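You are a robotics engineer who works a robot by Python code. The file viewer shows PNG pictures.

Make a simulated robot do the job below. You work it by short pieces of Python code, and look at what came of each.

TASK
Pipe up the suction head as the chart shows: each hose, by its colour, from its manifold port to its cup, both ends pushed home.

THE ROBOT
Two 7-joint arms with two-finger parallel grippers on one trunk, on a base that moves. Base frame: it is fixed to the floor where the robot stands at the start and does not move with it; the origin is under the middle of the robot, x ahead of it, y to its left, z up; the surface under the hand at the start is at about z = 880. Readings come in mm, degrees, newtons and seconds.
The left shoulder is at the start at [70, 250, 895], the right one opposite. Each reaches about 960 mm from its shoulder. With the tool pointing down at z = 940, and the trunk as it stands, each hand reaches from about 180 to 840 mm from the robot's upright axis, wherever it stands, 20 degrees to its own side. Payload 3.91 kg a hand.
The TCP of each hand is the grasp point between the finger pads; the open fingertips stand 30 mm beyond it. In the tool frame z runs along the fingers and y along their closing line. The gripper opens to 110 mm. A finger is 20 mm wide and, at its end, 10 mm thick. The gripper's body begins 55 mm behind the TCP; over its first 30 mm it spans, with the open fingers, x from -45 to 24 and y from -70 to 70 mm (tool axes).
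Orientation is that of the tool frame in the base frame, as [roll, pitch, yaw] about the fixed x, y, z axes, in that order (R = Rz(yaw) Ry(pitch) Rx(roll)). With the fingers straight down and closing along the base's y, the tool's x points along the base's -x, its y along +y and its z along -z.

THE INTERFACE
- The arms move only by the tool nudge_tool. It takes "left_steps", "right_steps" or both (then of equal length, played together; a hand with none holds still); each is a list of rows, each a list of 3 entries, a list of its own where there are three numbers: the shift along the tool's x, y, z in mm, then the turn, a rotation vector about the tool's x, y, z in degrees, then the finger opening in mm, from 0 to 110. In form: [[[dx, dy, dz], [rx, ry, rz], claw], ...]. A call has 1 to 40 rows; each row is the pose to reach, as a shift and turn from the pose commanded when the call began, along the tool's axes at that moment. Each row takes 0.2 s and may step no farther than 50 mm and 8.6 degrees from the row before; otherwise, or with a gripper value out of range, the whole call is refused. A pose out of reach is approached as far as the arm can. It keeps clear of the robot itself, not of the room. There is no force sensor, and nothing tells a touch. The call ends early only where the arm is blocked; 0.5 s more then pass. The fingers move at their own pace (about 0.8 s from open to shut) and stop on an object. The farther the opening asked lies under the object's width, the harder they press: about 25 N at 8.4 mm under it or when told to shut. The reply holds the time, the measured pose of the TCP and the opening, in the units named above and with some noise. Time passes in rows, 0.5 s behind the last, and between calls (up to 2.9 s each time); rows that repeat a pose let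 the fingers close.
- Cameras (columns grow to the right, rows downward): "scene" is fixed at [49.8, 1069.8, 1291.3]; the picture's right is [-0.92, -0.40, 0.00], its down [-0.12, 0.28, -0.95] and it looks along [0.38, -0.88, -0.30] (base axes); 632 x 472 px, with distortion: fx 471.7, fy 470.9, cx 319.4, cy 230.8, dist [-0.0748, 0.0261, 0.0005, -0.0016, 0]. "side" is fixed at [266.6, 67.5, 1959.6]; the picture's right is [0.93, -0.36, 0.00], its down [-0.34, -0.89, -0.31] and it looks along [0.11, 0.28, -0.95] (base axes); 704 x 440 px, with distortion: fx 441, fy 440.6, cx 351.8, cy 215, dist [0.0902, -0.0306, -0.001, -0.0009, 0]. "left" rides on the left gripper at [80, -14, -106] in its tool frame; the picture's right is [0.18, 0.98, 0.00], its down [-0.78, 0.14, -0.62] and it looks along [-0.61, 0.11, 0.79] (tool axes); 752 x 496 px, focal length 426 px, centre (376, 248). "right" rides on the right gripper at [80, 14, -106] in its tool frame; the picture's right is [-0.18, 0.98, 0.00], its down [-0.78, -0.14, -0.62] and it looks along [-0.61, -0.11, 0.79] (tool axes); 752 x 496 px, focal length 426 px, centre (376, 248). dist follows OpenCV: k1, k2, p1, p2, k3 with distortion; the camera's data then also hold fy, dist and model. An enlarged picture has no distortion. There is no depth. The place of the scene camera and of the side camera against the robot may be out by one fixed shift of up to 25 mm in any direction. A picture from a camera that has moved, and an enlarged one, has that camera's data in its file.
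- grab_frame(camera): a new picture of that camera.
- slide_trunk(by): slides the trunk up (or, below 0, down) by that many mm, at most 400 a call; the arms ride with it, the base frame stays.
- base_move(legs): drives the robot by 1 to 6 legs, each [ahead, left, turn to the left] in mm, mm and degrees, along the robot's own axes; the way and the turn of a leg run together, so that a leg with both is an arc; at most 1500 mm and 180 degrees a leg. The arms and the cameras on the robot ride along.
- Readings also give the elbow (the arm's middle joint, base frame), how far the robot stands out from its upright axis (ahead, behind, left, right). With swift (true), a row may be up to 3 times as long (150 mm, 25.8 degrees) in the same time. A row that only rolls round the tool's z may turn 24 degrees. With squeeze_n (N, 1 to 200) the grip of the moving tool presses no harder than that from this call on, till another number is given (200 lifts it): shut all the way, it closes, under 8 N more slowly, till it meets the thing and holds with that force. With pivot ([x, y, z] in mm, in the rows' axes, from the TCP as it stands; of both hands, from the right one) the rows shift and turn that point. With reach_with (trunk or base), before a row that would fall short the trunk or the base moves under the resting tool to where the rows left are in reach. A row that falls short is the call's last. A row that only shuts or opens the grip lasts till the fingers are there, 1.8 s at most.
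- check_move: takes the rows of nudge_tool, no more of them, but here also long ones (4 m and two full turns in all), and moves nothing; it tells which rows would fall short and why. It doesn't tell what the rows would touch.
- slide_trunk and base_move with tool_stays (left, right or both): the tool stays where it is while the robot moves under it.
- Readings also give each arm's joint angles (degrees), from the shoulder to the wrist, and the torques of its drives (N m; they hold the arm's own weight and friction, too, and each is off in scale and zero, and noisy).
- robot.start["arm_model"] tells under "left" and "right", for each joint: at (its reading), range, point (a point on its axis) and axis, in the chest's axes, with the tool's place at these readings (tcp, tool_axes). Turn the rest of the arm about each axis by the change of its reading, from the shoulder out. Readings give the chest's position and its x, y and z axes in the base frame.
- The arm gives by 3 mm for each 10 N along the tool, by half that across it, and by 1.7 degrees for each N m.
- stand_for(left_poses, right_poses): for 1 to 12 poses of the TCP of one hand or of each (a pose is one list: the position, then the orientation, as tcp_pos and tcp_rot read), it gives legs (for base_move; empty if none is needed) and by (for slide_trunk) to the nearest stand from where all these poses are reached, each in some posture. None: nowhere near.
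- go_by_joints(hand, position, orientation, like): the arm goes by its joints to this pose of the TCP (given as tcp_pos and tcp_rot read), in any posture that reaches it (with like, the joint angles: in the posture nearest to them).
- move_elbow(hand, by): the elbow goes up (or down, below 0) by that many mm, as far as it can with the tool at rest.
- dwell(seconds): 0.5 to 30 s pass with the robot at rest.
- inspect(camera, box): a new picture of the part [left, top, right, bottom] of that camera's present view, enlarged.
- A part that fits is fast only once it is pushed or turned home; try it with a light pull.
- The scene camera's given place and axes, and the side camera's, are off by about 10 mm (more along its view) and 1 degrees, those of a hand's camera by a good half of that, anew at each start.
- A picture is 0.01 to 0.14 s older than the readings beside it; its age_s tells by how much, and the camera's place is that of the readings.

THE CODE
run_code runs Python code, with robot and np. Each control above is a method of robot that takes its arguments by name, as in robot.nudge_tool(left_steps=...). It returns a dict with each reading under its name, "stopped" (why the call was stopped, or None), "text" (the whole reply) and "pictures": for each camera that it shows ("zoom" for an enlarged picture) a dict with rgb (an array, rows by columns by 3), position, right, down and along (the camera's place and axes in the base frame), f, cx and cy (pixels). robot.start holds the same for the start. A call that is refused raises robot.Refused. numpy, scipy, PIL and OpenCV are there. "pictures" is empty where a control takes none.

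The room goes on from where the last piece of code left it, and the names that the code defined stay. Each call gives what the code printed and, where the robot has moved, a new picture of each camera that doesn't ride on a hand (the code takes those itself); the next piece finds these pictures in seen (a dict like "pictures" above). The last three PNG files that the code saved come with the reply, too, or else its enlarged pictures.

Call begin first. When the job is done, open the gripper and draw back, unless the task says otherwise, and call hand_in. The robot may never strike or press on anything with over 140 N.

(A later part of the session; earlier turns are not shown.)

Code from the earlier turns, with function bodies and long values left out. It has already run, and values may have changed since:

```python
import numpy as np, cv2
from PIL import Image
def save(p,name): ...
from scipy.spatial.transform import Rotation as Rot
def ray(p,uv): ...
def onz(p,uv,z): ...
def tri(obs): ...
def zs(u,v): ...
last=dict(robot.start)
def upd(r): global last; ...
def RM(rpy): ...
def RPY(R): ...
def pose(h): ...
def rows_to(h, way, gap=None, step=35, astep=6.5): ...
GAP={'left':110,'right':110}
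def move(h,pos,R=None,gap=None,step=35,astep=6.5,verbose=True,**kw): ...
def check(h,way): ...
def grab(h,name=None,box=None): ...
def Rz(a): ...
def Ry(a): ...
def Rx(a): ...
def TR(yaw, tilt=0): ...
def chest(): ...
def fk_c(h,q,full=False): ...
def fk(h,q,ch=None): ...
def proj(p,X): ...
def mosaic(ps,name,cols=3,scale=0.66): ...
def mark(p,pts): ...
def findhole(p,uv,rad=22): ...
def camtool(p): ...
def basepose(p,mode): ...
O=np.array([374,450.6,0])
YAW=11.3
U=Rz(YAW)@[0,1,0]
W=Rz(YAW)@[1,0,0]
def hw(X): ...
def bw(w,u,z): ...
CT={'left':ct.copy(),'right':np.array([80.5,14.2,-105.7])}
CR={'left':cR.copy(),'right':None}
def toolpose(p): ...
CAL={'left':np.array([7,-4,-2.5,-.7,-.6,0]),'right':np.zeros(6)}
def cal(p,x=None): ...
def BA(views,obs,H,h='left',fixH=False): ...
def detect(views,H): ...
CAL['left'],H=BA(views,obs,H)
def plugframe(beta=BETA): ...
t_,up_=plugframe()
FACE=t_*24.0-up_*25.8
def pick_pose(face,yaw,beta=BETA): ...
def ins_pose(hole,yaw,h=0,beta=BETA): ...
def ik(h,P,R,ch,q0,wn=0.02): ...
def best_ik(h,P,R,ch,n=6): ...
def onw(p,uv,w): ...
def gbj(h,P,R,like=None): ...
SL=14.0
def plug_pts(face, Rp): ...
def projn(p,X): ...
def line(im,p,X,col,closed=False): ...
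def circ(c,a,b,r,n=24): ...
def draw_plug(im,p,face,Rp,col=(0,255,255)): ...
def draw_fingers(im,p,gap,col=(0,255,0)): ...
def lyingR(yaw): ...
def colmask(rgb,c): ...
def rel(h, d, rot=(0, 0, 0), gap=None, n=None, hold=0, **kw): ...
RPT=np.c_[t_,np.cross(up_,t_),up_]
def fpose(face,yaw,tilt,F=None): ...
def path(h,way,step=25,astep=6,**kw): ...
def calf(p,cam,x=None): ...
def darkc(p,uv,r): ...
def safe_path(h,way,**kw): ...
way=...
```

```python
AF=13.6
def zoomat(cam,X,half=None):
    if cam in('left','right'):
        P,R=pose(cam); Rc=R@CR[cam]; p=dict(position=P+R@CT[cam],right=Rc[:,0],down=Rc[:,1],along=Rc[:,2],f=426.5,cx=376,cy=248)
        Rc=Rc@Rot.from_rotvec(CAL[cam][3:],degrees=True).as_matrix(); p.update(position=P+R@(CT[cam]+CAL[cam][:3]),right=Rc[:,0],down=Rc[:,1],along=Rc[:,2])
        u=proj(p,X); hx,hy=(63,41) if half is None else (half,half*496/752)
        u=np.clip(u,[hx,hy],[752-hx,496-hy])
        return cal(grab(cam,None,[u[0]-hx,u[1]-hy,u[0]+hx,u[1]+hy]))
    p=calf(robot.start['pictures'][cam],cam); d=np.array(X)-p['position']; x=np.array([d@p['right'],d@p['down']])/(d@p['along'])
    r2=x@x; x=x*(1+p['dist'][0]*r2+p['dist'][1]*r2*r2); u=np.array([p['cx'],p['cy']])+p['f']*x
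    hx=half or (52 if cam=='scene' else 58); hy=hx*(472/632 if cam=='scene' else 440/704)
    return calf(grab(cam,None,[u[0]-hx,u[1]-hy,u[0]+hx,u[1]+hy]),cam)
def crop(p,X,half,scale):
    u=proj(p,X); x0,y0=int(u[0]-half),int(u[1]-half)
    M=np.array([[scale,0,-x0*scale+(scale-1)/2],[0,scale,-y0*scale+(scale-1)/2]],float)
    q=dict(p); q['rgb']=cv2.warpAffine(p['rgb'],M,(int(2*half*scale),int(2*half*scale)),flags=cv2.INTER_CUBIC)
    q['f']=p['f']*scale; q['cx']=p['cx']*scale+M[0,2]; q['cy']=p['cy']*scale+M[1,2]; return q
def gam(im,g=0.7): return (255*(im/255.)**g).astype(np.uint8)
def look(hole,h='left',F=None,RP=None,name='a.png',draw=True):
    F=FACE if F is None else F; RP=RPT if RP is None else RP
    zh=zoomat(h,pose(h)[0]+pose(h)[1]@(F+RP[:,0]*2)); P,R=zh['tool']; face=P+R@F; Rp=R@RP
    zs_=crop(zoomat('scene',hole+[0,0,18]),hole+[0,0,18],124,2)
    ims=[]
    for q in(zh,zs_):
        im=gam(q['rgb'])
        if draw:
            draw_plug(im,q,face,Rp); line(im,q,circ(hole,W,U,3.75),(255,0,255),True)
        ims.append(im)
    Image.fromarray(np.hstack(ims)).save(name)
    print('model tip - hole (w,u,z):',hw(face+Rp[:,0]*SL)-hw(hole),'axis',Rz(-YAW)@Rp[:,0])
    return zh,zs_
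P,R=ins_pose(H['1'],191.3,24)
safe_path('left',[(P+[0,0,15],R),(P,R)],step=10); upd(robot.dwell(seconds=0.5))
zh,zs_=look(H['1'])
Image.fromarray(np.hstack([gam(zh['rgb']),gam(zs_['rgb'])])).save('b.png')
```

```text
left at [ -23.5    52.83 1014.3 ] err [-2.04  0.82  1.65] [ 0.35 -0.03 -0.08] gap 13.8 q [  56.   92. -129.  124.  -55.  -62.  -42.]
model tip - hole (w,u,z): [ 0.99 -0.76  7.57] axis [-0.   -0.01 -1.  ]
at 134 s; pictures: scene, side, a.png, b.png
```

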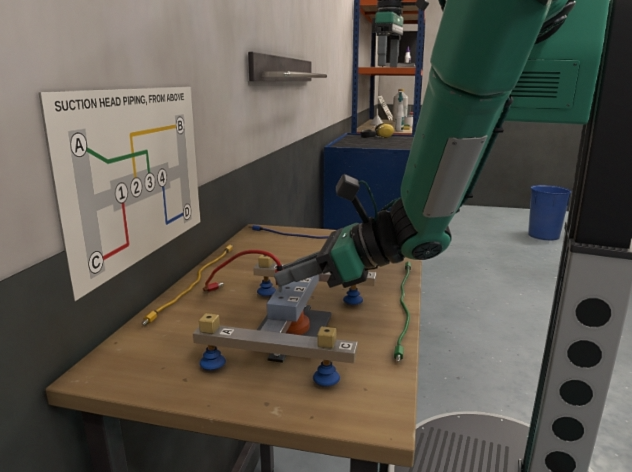

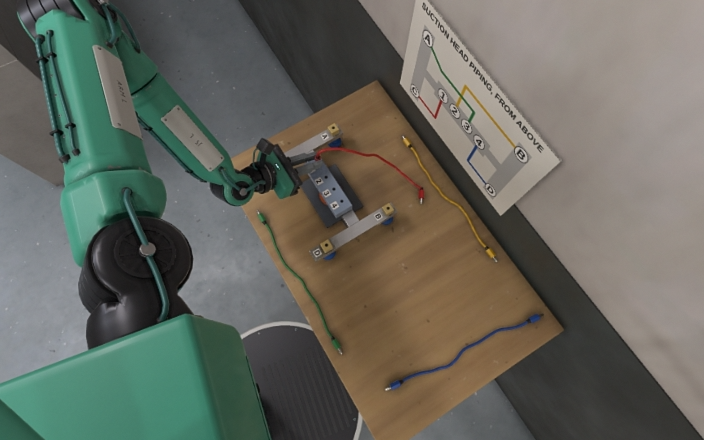

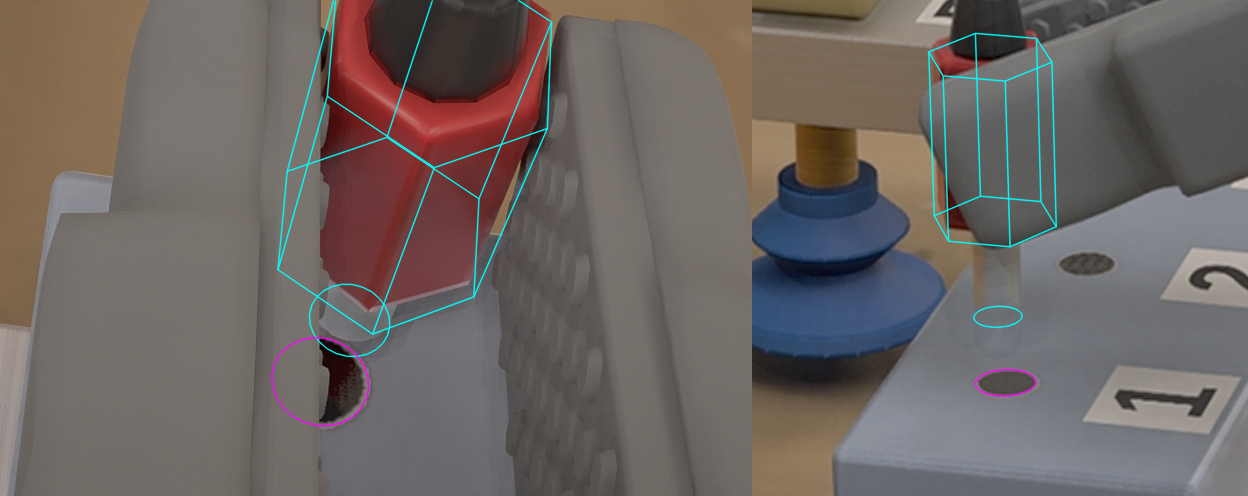

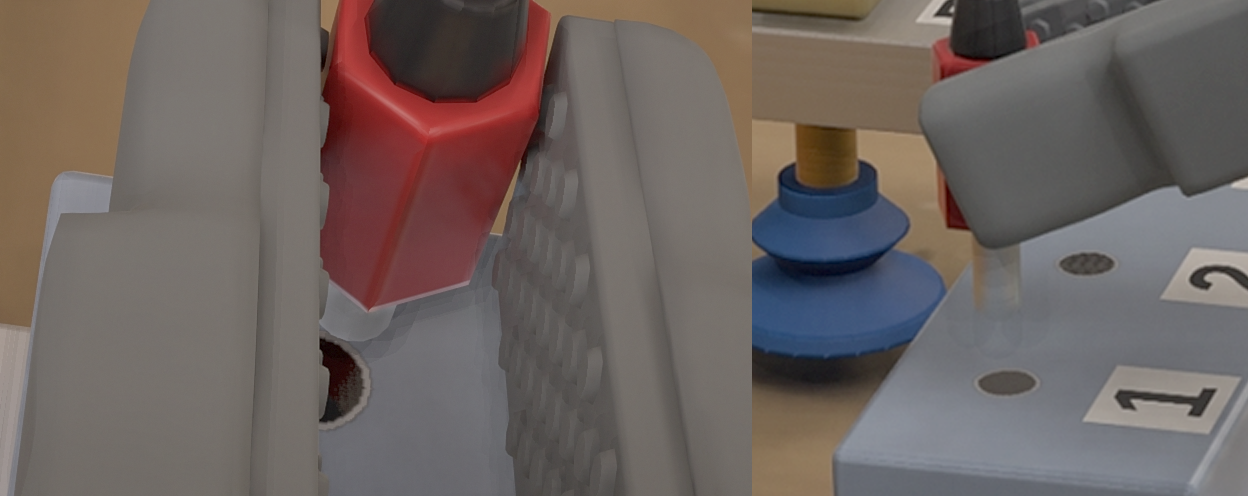

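```python
AF=13.2
F1=FACE-t_*1.9+np.array([0,0.0,0]); 
P_,R_=pose('left'); F1=F1+R_.T@(U*0.4)
def dv(w,u,z): return W*w+U*u+np.array([0,0,z])
rel('left',dv(-1.1,0.3,-6),n=3,hold=2)
zh,zs_=look(H['1'],F=F1)
def stretch(im,lo=2,hi=98):
    a,b=np.percentile(im,[lo,hi]); return np.clip((im.astype(float)-a)/(b-a)*255,0,255).astype(np.uint8)
def closeup(zh,zs_,hole,name='b.png'):
    a=crop(zh,hole+[0,0,5],124,2); b=crop(zs_,hole+[0,0,5],124,2)
    Image.fromarray(np.hstack([stretch(a['rgb']),stretch(b['rgb'])])).save(name); return a,b
closeup(zh,zs_,H['1']);
```

```text
rel: at [ -25.99   53.63 1009.1 ] moved(w,u,z) [-2.86  0.47 -5.  ] gap 13.8
model tip - hole (w,u,z): [-1.12  0.21  3.93] axis [-0.   -0.01 -1.  ]
at 135 s; pictures: scene, side, a.png, b.png
```

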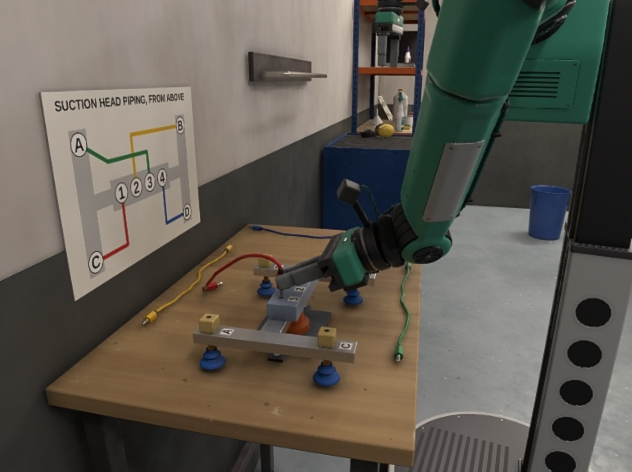

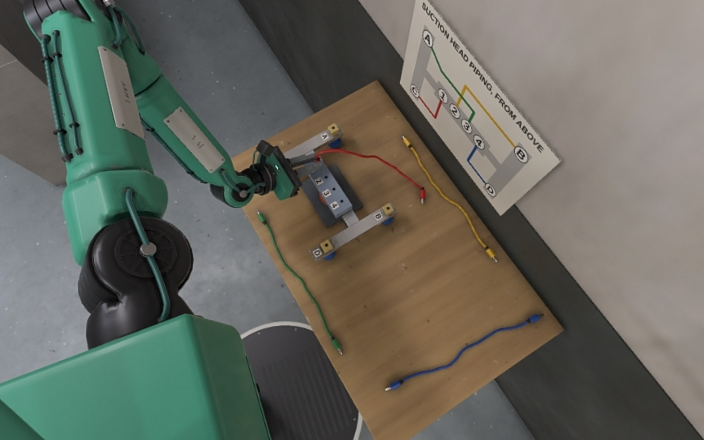

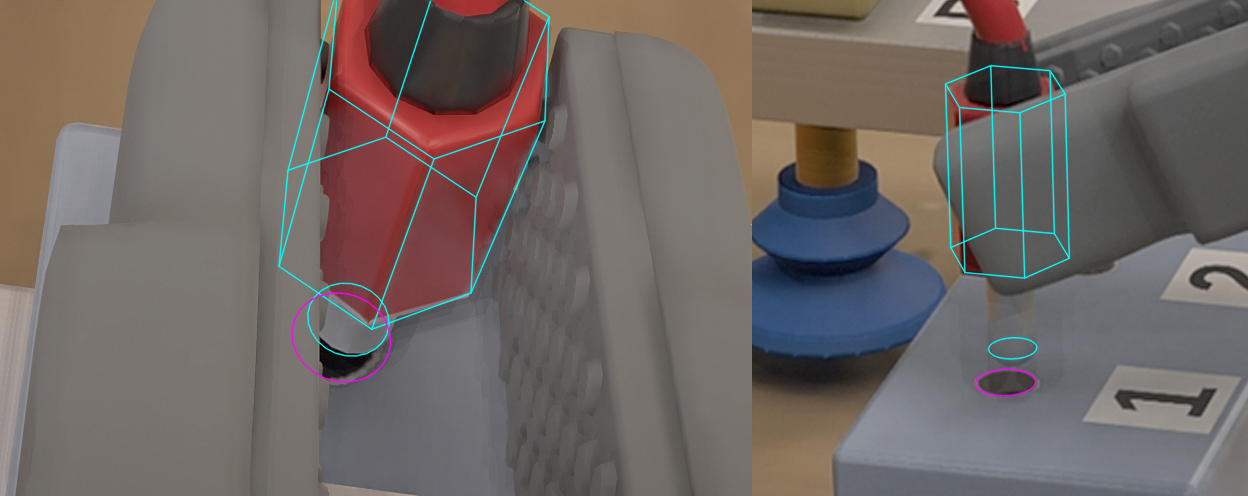

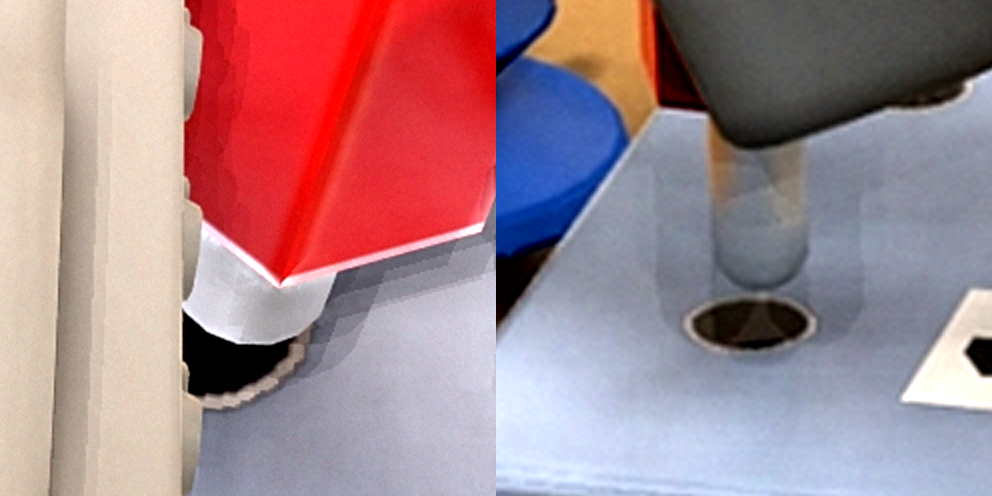

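```python
rel('left',dv(0.7,0,-2),n=2,hold=1)
rel('left',dv(0,0,-6),n=4,hold=1)
zh,zs_=look(H['1'],F=F1); closeup(zh,zs_,H['1']); print(last['left_joint torques'])
```

```text
rel: at [ -24.99   53.03 1006.5 ] moved(w,u,z) [ 1.   -0.61 -2.6 ] gap 13.8
rel: at [ -25.31   54.01 1000.2 ] moved(w,u,z) [-0.31  0.98 -6.3 ] gap 13.8
model tip - hole (w,u,z): [-0.3   0.36 -4.58] axis [ 0.01 -0.   -1.  ]
[1.84, 8.61, 0.1, 6.57, -0.62, 0.12, -0.05]
at 137 s; pictures: scene, side, a.png, b.png
```

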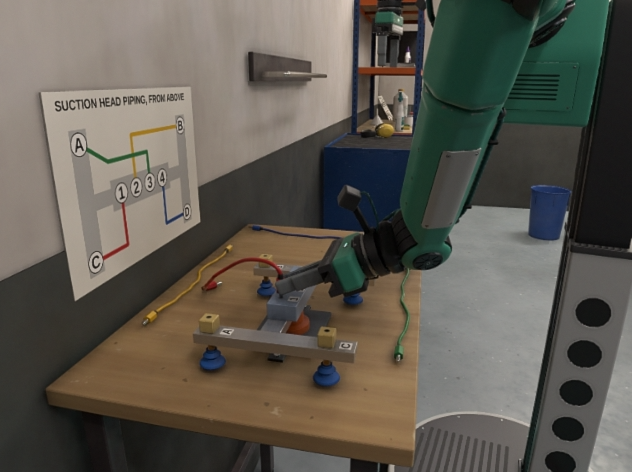

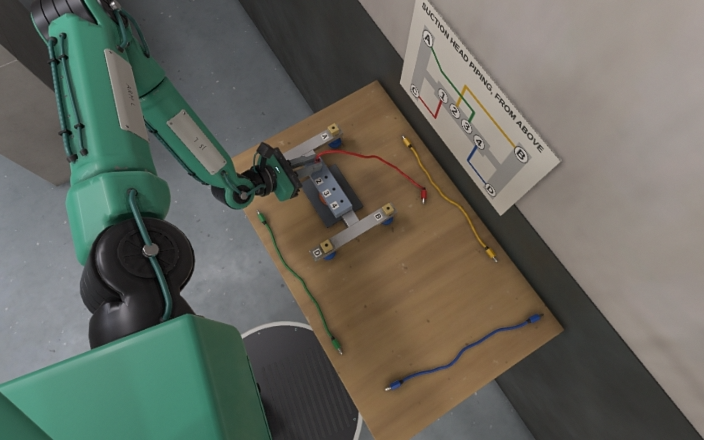

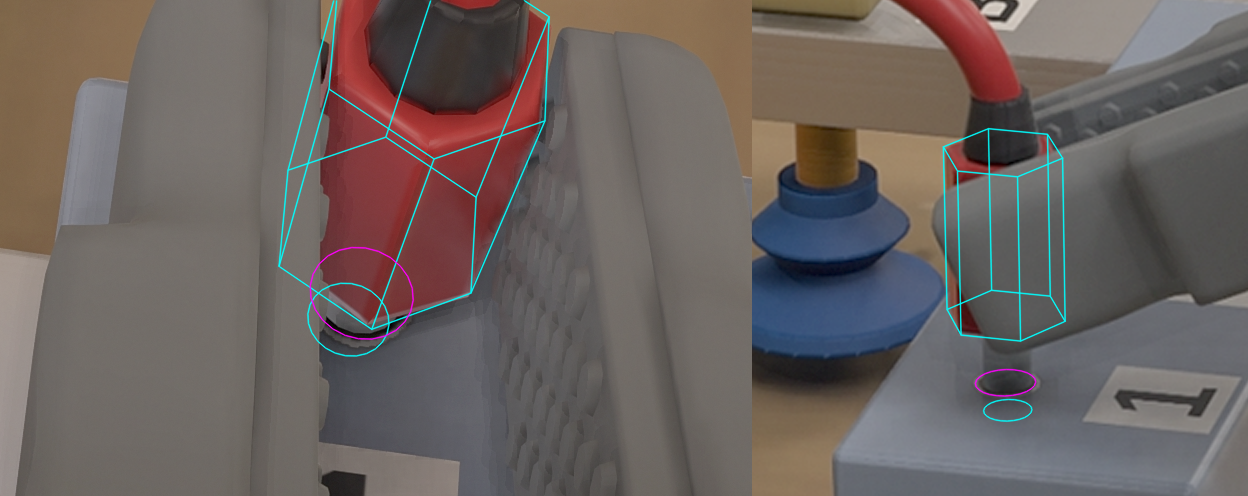

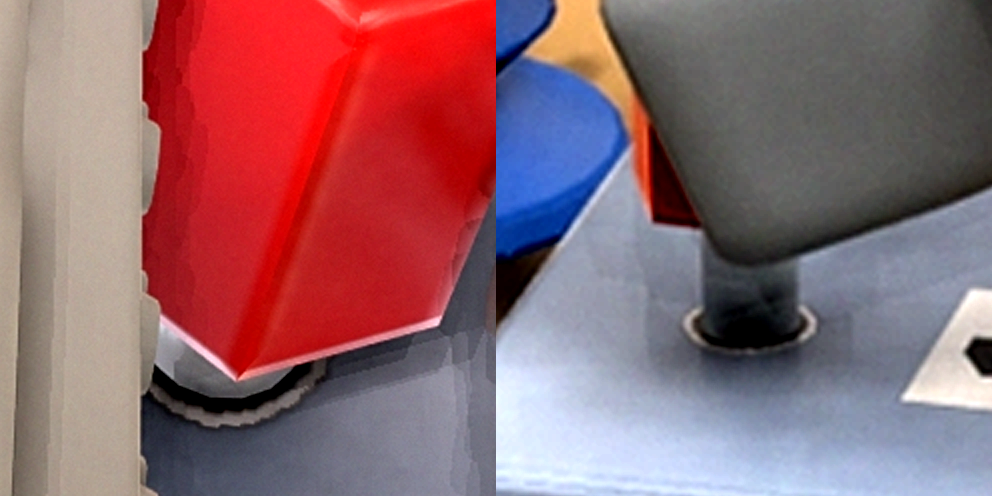

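```python
def torq(h,n=3):
    T=[]
    for i in range(n): T.append(upd(robot.dwell(seconds=0.5))[h+'_joint torques'])
    return np.mean(T,0)
def force(h,dT,F=None):
    P,R,pts,axs=fk(h,last[h+'_joint angles']); X=P+R@(FACE if F is None else F)
    J=np.cross(axs,X-pts)/1000; wt=1/np.array([.6,.6,.4,.4,.15,.15,.1])
    f=np.linalg.lstsq(J*wt[:,None],dT*wt,rcond=None)[0]; return Rz(-YAW)@f
T0=torq('left')
for i in range(3):
    rel('left',dv(0,0,-3),n=3,hold=1); T=torq('left',2); P_,R_=pose('left'); print('  F',force('left',T-T0),'face-hole',hw(P_+R_@F1)-hw(H['1']))
zh,zs_=look(H['1'],F=F1); closeup(zh,zs_,H['1']);
```

```text
rel: at [-25.94  53.93 998.9 ] moved(w,u,z) [-0.63 -0.08 -1.2 ] gap 13.8
  F [ 1.8  -0.47 -1.51] face-hole [-0.49  0.16  8.99]
rel: at [-25.25  53.79 997.1 ] moved(w,u,z) [ 0.71 -0.04 -1.8 ] gap 13.8
  F [ 1.85 -0.69 -4.15] face-hole [0.25 0.31 7.12]
rel: at [-25.54  53.34 995.5 ] moved(w,u,z) [-0.22 -0.57 -1.4 ] gap 13.8
  F [ 2.4  -0.74 -8.82] face-hole [ 0.15 -0.21  5.86]
model tip - hole (w,u,z): [-0.31  0.27 -8.34] axis [ 0.02 -0.   -1.  ]
at 144 s; pictures: scene, side, a.png, b.png
```

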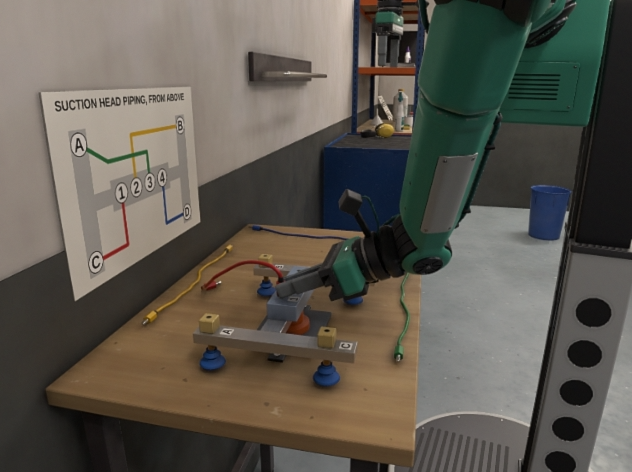

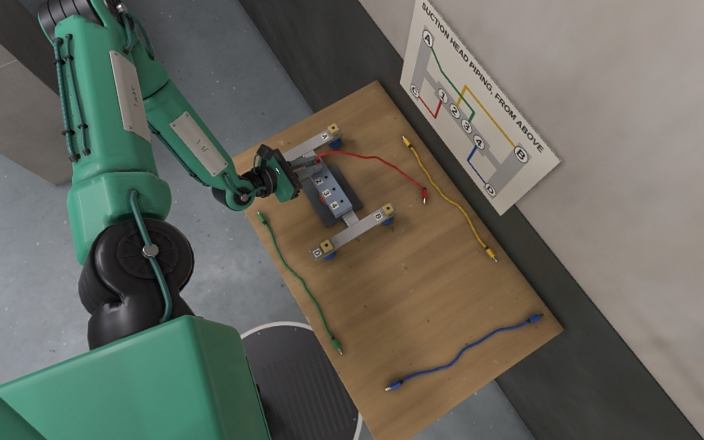

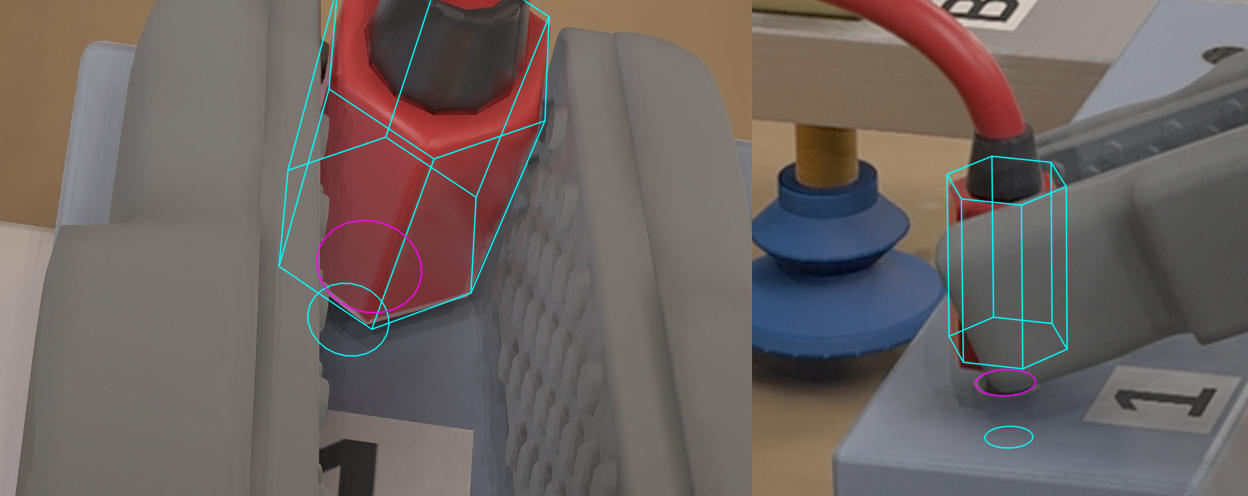

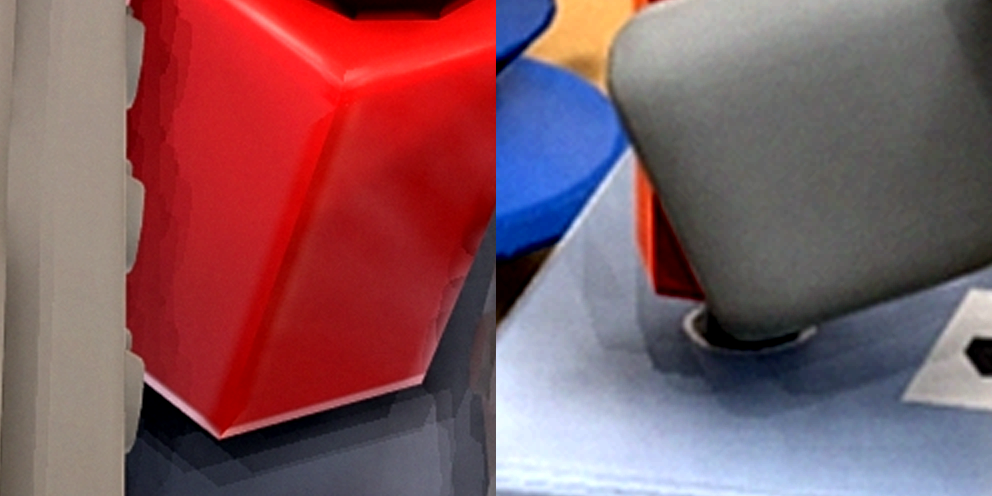

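```python
for i in range(3):
    rel('left',dv(0,0,-2.5),n=3,hold=1); T=torq('left',2); P_,R_=pose('left'); f=force('left',T-T0); print('  F',f,'face-hole',hw(P_+R_@F1)-hw(H['1']),Rz(-YAW)@R_@t_)
    if f[2]<-28: break
zh,zs_=look(H['1'],F=F1); closeup(zh,zs_,H['1']);
```

```text
rel: at [-25.94  53.42 992.3 ] moved(w,u,z) [-0.39  0.08 -3.2 ] gap 13.8
  F [ 2.74 -1.07 -7.71] face-hole [-0.28 -0.14  2.51] [ 0.01 -0.   -1.  ]
rel: at [-25.6   52.54 991.  ] moved(w,u,z) [ 0.33 -0.88 -1.2 ] gap 13.8
  F [  2.73  -1.74 -11.25] face-hole [ 0.13 -1.07  1.41] [ 0.02 -0.   -1.  ]
rel: at [-25.72  52.46 990.8 ] moved(w,u,z) [-0.12 -0.08 -0.2 ] gap 13.8
  F [  2.86  -1.97 -17.7 ] face-hole [ 0.14 -1.19  1.39] [ 0.02 -0.   -1.  ]
model tip - hole (w,u,z): [ -0.31  -1.1  -12.99] axis [ 0.03 -0.   -1.  ]
at 150 s; pictures: scene, side, a.png, b.png
```

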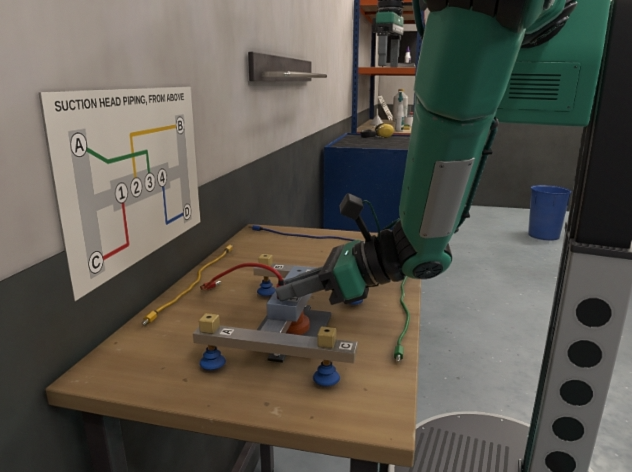

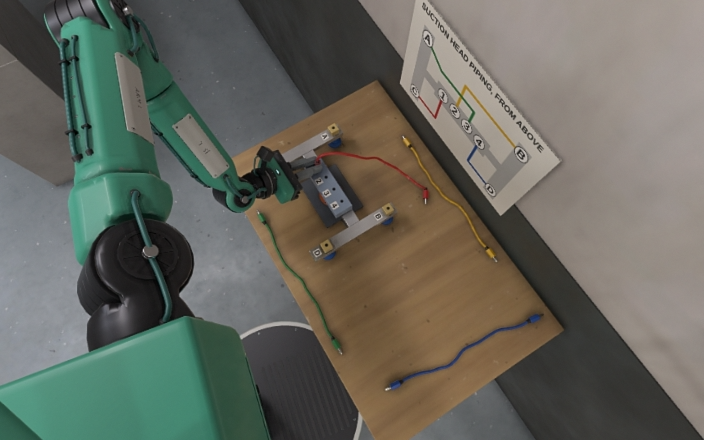

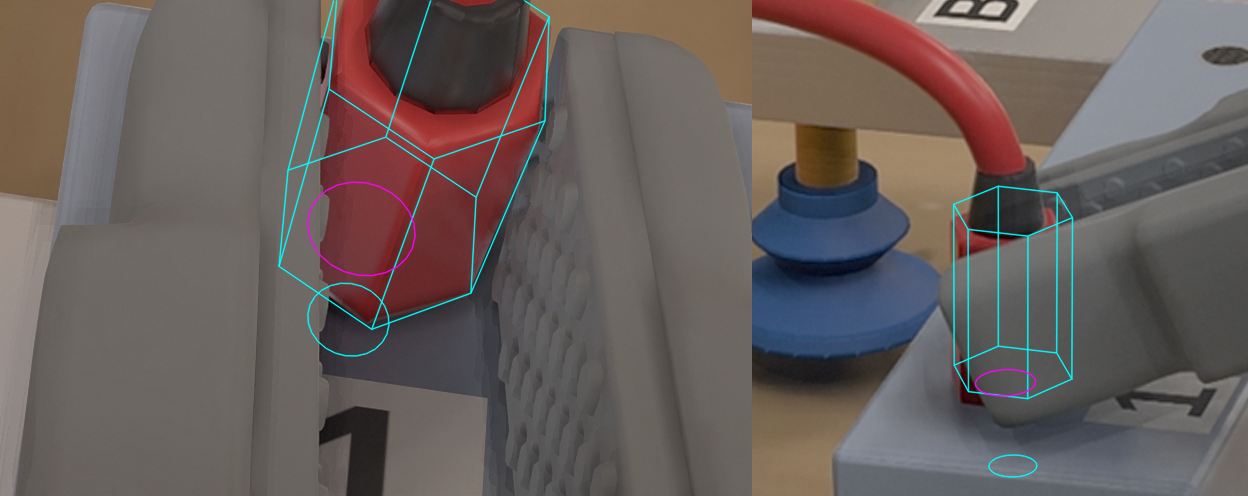

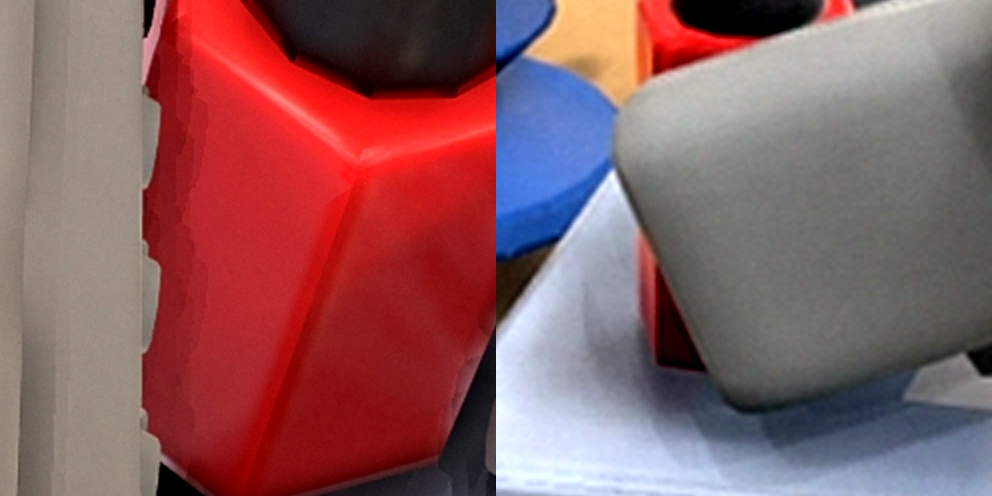

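```python
def step(h,dz,T0,F,hole,dw=0,du=0):
    P0,R0_=pose(h); dt=R0_.T@dv(dw,du,dz); n=3
    rows=[[(dt*i/n).tolist(),[0,0,0],float(GAP[h])] for i in range(1,n+1)]; rows+=[rows[-1]]
    upd(robot.nudge_tool(**{h+'_steps':rows})); T=torq(h,2); P_,R_=pose(h); f=force(h,T-T0)
    d=hw(P_+R_@F)-hw(hole); print(f'dz {dz}: F',f,'face-hole',d,'axis',Rz(-YAW)@R_@t_,'gap',last[h+'_finger_gap']); return f,d
step('left',-2,T0,F1,H['1'])
for dz in [4,4,3,2,2]:
    f,d=step('left',dz,T0,F1,H['1'])
    if f[2]>4.5: break
zh,zs_=look(H['1'],F=F1); closeup(zh,zs_,H['1']);
```

```text
dz -2: F [  3.03  -2.27 -22.82] face-hole [ 0.29 -1.14  1.27] axis [ 0.03 -0.   -1.  ] gap 13.8
dz 4: F [  2.62  -1.37 -12.64] face-hole [ 0.24 -1.1   1.25] axis [ 0.02 -0.   -1.  ] gap 13.8
dz 4: F [ 2.34  0.08 -1.54] face-hole [ 0.31 -1.08  1.33] axis [ 0.01 -0.   -1.  ] gap 13.8
dz 3: F [0.01 0.54 6.59] face-hole [-0.47 -0.19  0.65] axis [ 0. -0. -1.] gap 13.8
model tip - hole (w,u,z): [ -0.66  -0.14 -13.64] axis [ 0. -0. -1.]
at 158 s; pictures: scene, side, a.png, b.png
```

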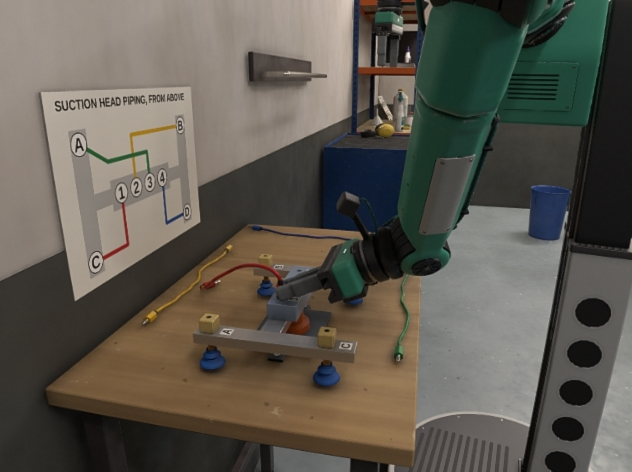

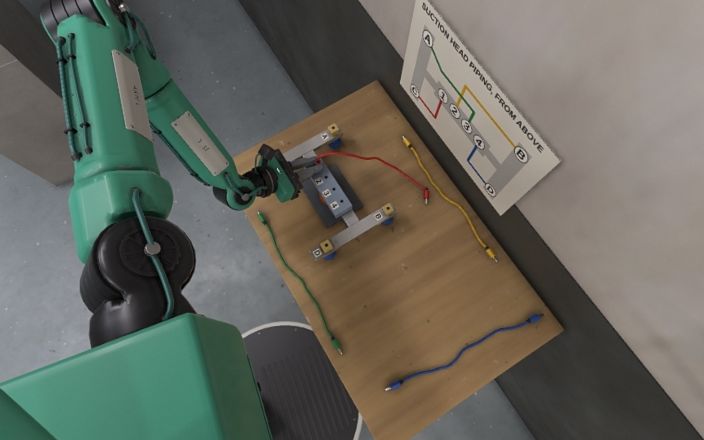

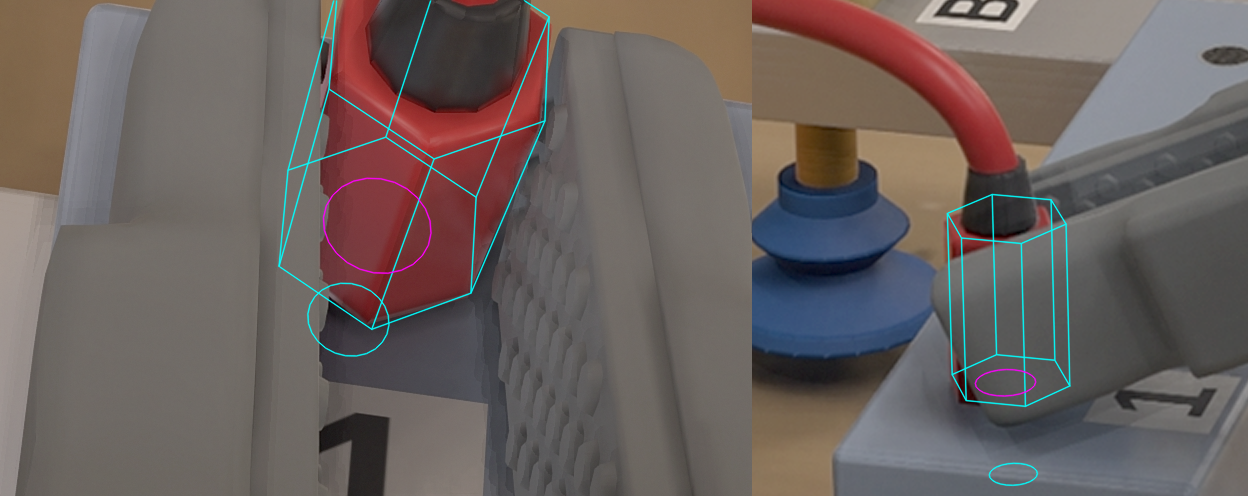

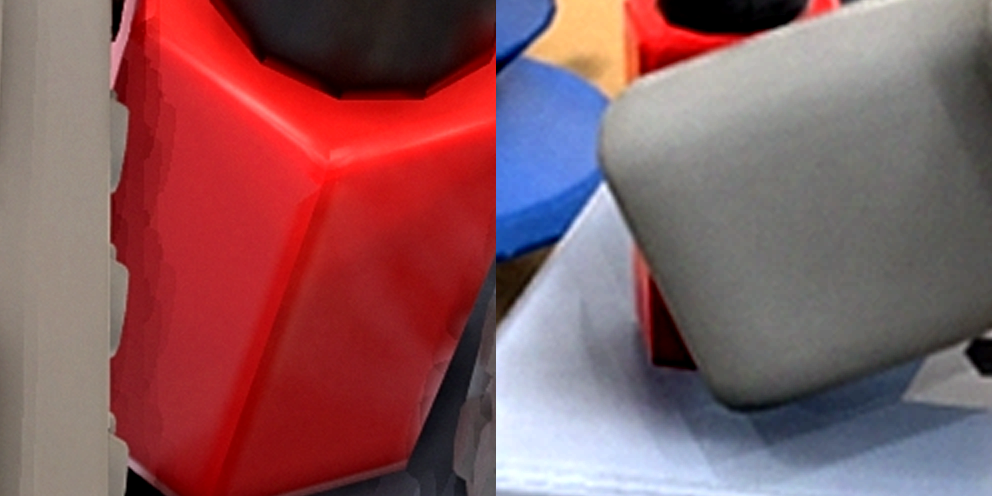

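```python
step('left',-2.3,T0,F1,H['1'])
rel('left',[0,0,0],gap=26,hold=2)
P_,R_=pose('left'); rel('left',-R_[:,2]*25+[0,0,5]); rel('left',-R_[:,2]*30+[0,0,30])
a=zoomat('scene',H['1']+[0,0,15]); save(a,'a.png')
sd=zoomat('side',bw(190,-100,887)); save(sd,'b.png'); sc=zoomat('scene',bw(190,-100,887)); save(sc,'c.png')
```

```text
dz -2.3: F [1.42 0.5  1.16] face-hole [-0.49 -0.12  0.64] axis [ 0. -0. -1.] gap 13.8
rel: at [-25.96  52.3  991.4 ] moved(w,u,z) [-0.04 -1.22  0.8 ] gap 26.0
rel: at [ -48.55   52.53 1006.6 ] moved(w,u,z) [-22.59   0.23  15.2 ] gap 26.0
rel: at [ -75.87   52.59 1050.  ] moved(w,u,z) [-27.32   0.05  43.4 ] gap 26.0
at 163 s; pictures: scene, side, a.png, b.png, c.png
```

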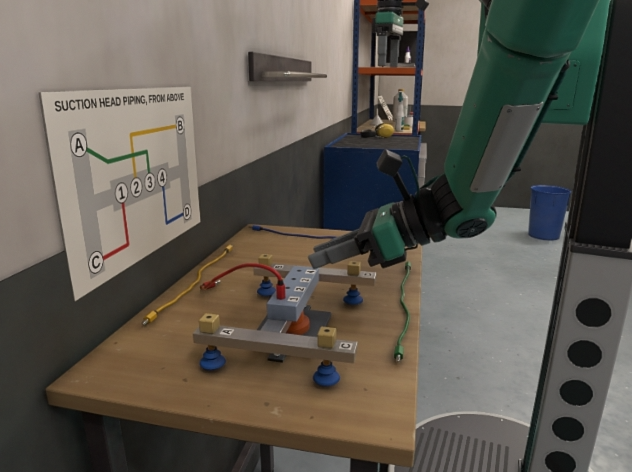

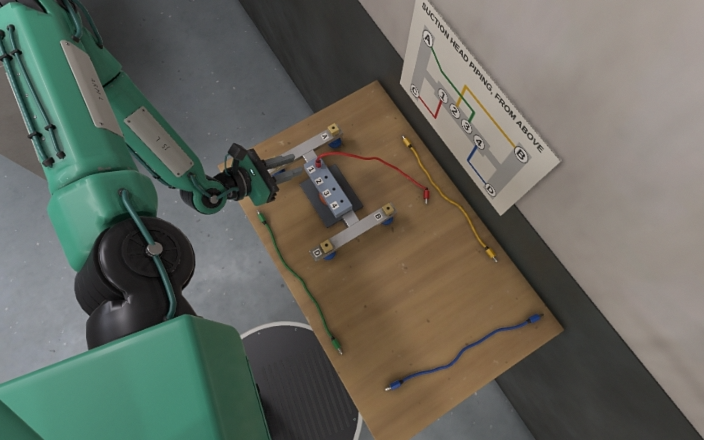

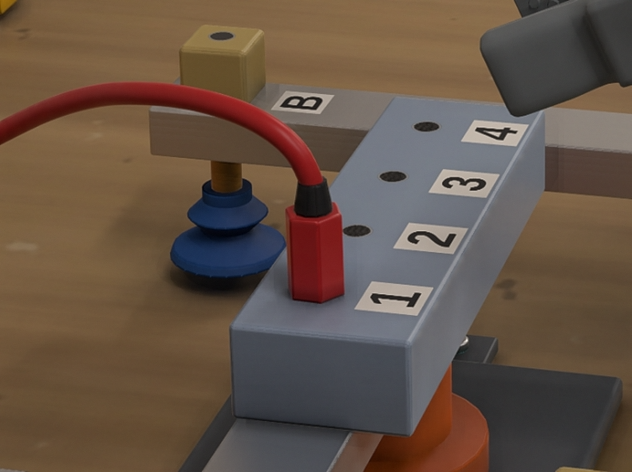

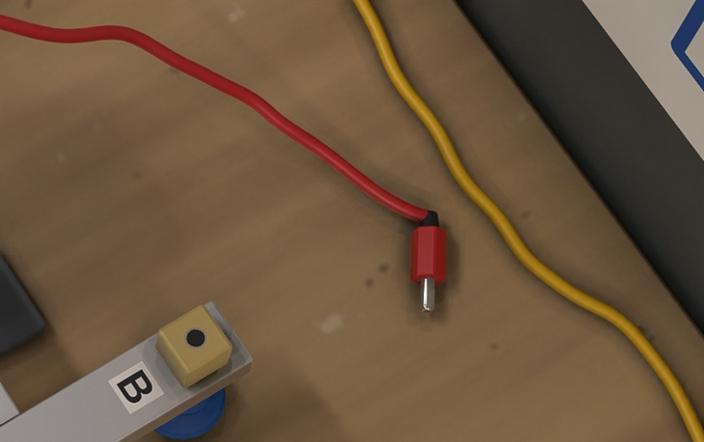

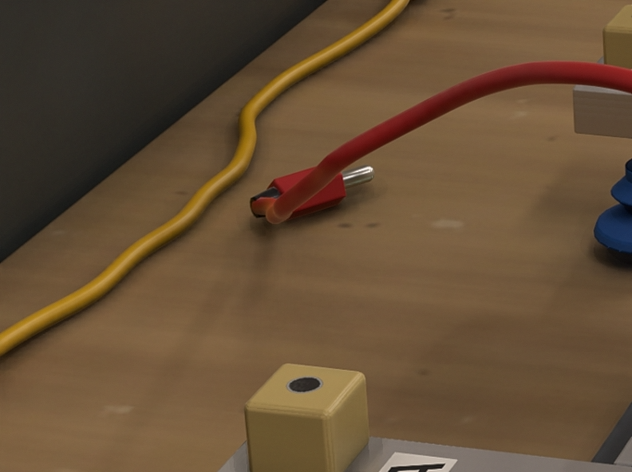

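```python
def box(x,y,z,n=5):
    g=np.array(np.meshgrid(np.linspace(*x,n),np.linspace(*y,2*n),np.linspace(*z,n))).reshape(3,-1).T; return g
def cyl(r,z,n=5):
    a=np.linspace(0,2*np.pi,16,endpoint=False); return np.array([[r*np.cos(t),r*np.sin(t),zz] for t in a for zz in np.linspace(*z,n)])
def gparts(gap,h='left'):
    s=-1 if h=='left' else 1; g=gap/2
    sph=np.random.RandomState(0).randn(150,3); sph=sph/np.linalg.norm(sph,axis=1)[:,None]*68+[0,0,-190]
    return {'fing':np.r_[box((-10,10),(g,g+10),(5,30),3),box((-10,10),(-g-10,-g),(5,30),3),box((-11,11),(g,g+15),(-55,5),3),box((-11,11),(-g-15,-g),(-55,5),3)],
     'rail':box((-45,24),(-70,70),(-85,-55)),'body':box((-45,28),(-66,66),(-115,-85)),'wrist':np.r_[cyl(45,(-170,-115)),sph],
     'cam':np.r_[box((70,110),(s*14-20,s*14+20),(-135,-92),3),box((40,80),(s*14-10,s*14+10),(-145,-120),3)]}
OBS={'wall':((288,400),(-2000,1500),(0,3000)),'chart':((280,400),(-285,145),(985,1290)),'table':((-225,288),(-580,240),(800,880)),
 'manif':((-32,18),(-80,80),(880,968.5)),'barA':((-125,104),(110,140),(880,941)),'barB':((-125,104),(-140,-110),(880,941)),'spine':((-16,16),(-125,125),(880,941))}
for k in 'ABCD':
    c=hw(H[k]); OBS['blk'+k]=((c[0]-13,c[0]+13),(c[1]-13,c[1]+13),(880,962.5))
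def addplug(k):
    c=hw(H[k]); OBS['plug'+k]=((c[0]-8,c[0]+8),(c[1]-8,c[1]+8),(c[2],c[2]+34))
addplug('1')
RH=Rz(-YAW)
def clear(P,R,gap=20,h='left',thr=25,skip=()):
    out=[]
    for pn,pts in gparts(gap,h).items():
        X=(P+pts@R.T-O)@RH.T
        for on,b in OBS.items():
            if on in skip: continue
            b=np.array(b); d=np.maximum(b[:,0]-X,X-b[:,1]); dist=np.where((d>0).any(1),np.linalg.norm(np.maximum(d,0),axis=1),d.max(1)).min()
            if dist<thr: out.append((round(dist,1),pn,on))
    return sorted(out)
def lying(p,tip,boot,z=887):
    a=onz(p,tip,z); b=onz(p,boot,z); t=(a-b)/np.linalg.norm(a-b); yaw=np.degrees(np.arctan2(t[1],t[0]))%360
    face=(a-t*14+b+t*30)/2; print('face',hw(face),'yaw',round(yaw,1),'len',np.linalg.norm(a-b)); return face,yaw
face,yaw=lying(sd,(428,311),(431,211))
t=Rz(yaw)@[1,0,0]
for tilt in [0,-10,-20]:
    R=TR(yaw,tilt); c=face-t*11; P=c-R[:,2]*24; P[2]=881.5+30*np.cos(np.radians(tilt))+10*abs(np.sin(np.radians(tilt)))
    print(tilt,clear(P,R,30))
for y2 in [281,295,310,329]:
    bt=face-t*30; f2=bt+Rz(y2)@[30,0,0]; print(y2,hw(f2),clear(*pick_pose(f2,y2),30))
```

```text
face [ 202.98 -139.68  887.  ] yaw 244.5 len 45.17062336944979
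0 [(np.float64(-0.2), 'cam', 'chart'), (np.float64(-0.0), 'rail', 'chart'), (np.float64(0.8), 'body', 'chart'), (np.float64(1.5), 'fing', 'table'), (np.float64(4.4), 'wrist', 'chart'), (np.float64(7.8), 'cam', 'wall'), (np.float64(8.0), 'rail', 'wall'), (np.float64(8.8), 'body', 'wall'), (np.float64(12.4), 'wrist', 'wall')]
-10 [(np.float64(1.5), 'fing', 'table'), (np.float64(10.0), 'rail', 'chart'), (np.float64(12.4), 'body', 'chart'), (np.float64(12.9), 'cam', 'chart'), (np.float64(16.4), 'rail', 'wall'), (np.float64(20.4), 'body', 'wall'), (np.float64(20.6), 'rail', 'blkB'), (np.float64(20.9), 'cam', 'wall'), (np.float64(23.4), 'rail', 'barB')]
-20 [(np.float64(1.5), 'fing', 'table'), (np.float64(12.4), 'rail', 'barB'), (np.float64(14.8), 'rail', 'blkB'), (np.float64(19.2), 'rail', 'chart'), (np.float64(24.1), 'body', 'chart'), (np.float64(24.8), 'body', 'blkB')]
281 [ 220.77 -145.65  887.  ] [(np.float64(-11.0), 'rail', 'chart'), (np.float64(-9.1), 'wrist', 'chart'), (np.float64(-7.3), 'body', 'chart'), (np.float64(-3.2), 'rail', 'wall'), (np.float64(-1.1), 'wrist', 'wall'), (np.float64(0.7), 'body', 'wall'), (np.float64(1.4), 'fing', 'table')]
295 [ 228.03 -144.79  887.  ] [(np.float64(-12.3), 'rail', 'chart'), (np.float64(-7.6), 'body', 'chart'), (np.float64(-6.5), 'rail', 'wall'), (np.float64(0.4), 'body', 'wall'), (np.float64(1.4), 'fing', 'table'), (np.float64(9.0), 'wrist', 'chart'), (np.float64(17.0), 'wrist', 'wall')]
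310 [ 235.33 -141.96  887.  ] [(np.float64(-10.3), 'rail', 'chart'), (np.float64(-5.6), 'rail', 'wall'), (np.float64(-4.0), 'body', 'chart'), (np.float64(1.4), 'fing', 'table'), (np.float64(4.0), 'body', 'wall')]
329 [ 243.12 -135.84  887.  ] [(np.float64(-3.1), 'rail', 'chart'), (np.float64(1.4), 'fing', 'table'), (np.float64(2.6), 'rail', 'wall'), (np.float64(6.6), 'body', 'chart'), (np.float64(14.6), 'body', 'wall')]
at 163 s; pictures: none, as the robot has not moved
```

```python
def gpose(face,yaw,tilt,back=12,zl=881.7):
    # generic grasp on a lying plug: pad middle 'back' mm behind the face, lowest finger corner at zl
    R=TR(yaw,tilt); t=Rz(yaw)@[1,0,0]; c=np.array(face)-t*back; a=np.radians(tilt)
    z=zl+30*np.cos(a)+10*abs(np.sin(a)); s=(z-c[2])/np.cos(a); P=c-R[:,2]*s; return P,R
def wayclear(h,way,gap=None,thr=15):
    pp,Rp=pose(h); worst={}
    for P,R in way:
        rv=Rot.from_matrix(Rp.T@R).as_rotvec()
        for s in np.linspace(0,1,7)[1:]:
            for d,a,b in clear(pp+(P-pp)*s,Rp@Rot.from_rotvec(rv*s).as_matrix(),GAP[h] if gap is None else gap,h,thr):
                worst[(a,b)]=min(worst.get((a,b),99),float(d))
        pp,Rp=P,R
    return sorted([(v,)+k for k,v in worst.items()])
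Pg,Rg=gpose(face,yaw,-17)
way=[(bw(-40,30,1100),TR(200,-55)),(bw(80,-70,1120),TR(225,-35)),(bw(170,-130,1070),Rg),(Pg+[0,0,45],Rg)]
print(wayclear('left',way+[(Pg,Rg)],thr=25)); 
safe_path('left',way); upd(robot.dwell(seconds=0.5))
def lookplug(face,yaw,h='left',name='a.png',half=100):
    q=zoomat(h,face-Rz(yaw)@[8,0,0],half); im=gam(q['rgb']); draw_plug(im,q,face,Rz(yaw)); draw_fingers(im,q,last[h+'_finger_gap']); Image.fromarray(im).save(name); return q
q=lookplug(face,yaw)
```

```text
[(1.7, 'fing', 'table'), (14.5, 'rail', 'chart'), (15.5, 'rail', 'barB'), (15.6, 'rail', 'blkB'), (20.6, 'body', 'chart'), (22.5, 'rail', 'wall'), (23.0, 'cam', 'chart')]
left at [ 205.71 -136.15  958.6 ] err [-0.29 -0.43 -0.29] [-0.13 -0.04  0.22] gap 26.0 q [ 62.  48. -89.  90.  54. -76. -66.]
at 168 s; pictures: scene, side, a.png
```

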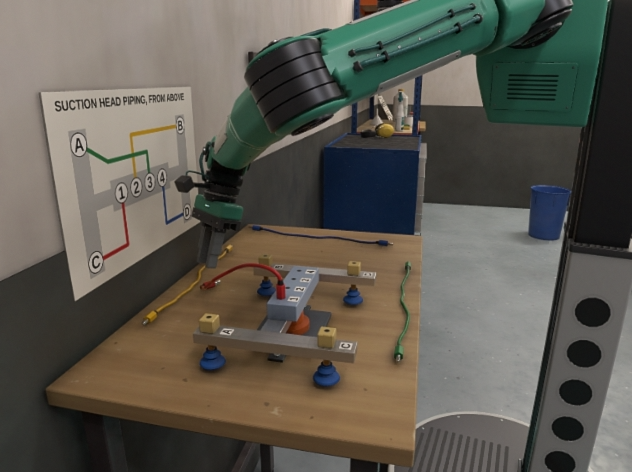

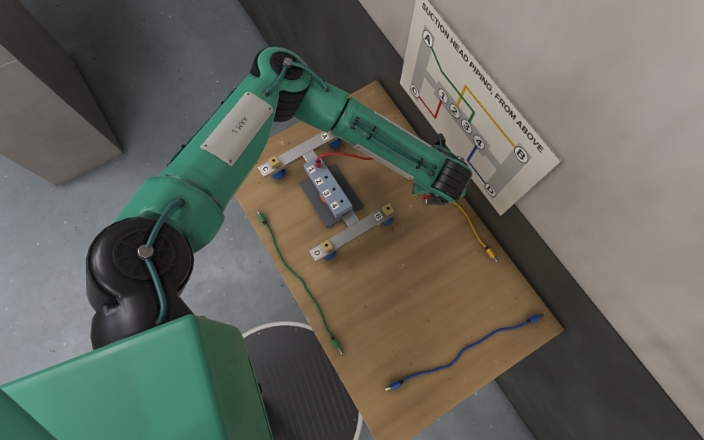

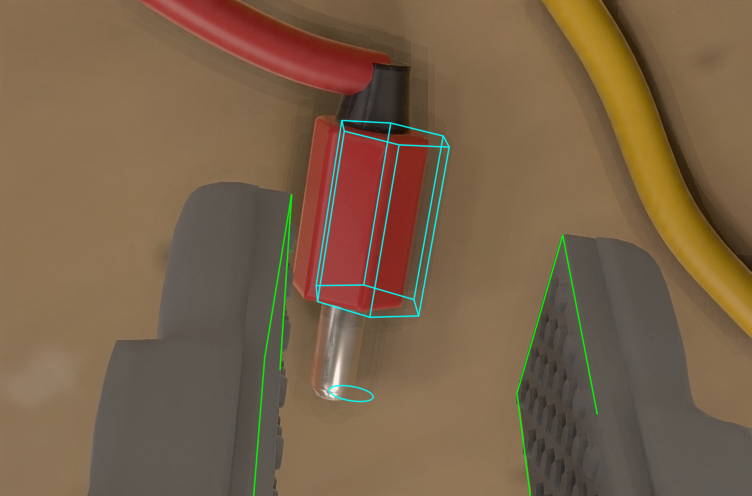

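```python
face,yaw=lying(q,(333,399),(383,64))
Pg,Rg=gpose(face,yaw,-17)
safe_path('left',[(Pg+[0,0,12],Rg)],step=12); safe_path('left',[(Pg,Rg)],step=5)
rel('left',[0,0,0],gap=0,hold=2)
q=lookplug(face,yaw)
f2=bw(180,-184,887); P2,R2=gpose(f2,292,-17)
way=[(Pg+[0,0,10],Rg),(P2+[0,0,10],R2),(P2+[0,0,0.5],R2)]
print(wayclear('left',way,thr=25)); print(check('left',way))
print(clear(*pick_pose(f2,292),26))
```

```text
face [ 201.06 -138.24  887.  ] yaw 245.3 len 44.379252151164216
left at [ 201.81 -136.8   925.4 ] err [ 1.2   2.03 -0.09] [ 0.31 -0.04 -0.24] gap 26.0 q [ 59.  47. -89.  87.  52. -73. -65.]
left at [ 203.44 -135.28  913.5 ] err [-0.1   0.23 -0.19] [-0.32  0.25 -0.04] gap 26.0 q [ 58.  46. -90.  85.  51. -72. -65.]
rel: at [ 203.24 -134.74  913.4 ] moved(w,u,z) [-0.2   0.55 -0.1 ] gap 13.8
[(2.2, 'fing', 'table'), (13.3, 'rail', 'blkB'), (15.4, 'rail', 'barB'), (15.8, 'rail', 'chart'), (21.6, 'body', 'chart'), (23.2, 'wrist', 'chart'), (23.7, 'rail', 'wall')]
every row is in reach
[(np.float64(0.1), 'rail', 'blkB'), (np.float64(1.4), 'fing', 'table'), (np.float64(11.5), 'rail', 'barB'), (np.float64(15.6), 'body', 'blkB')]
at 171 s; pictures: scene, side, a.png
```

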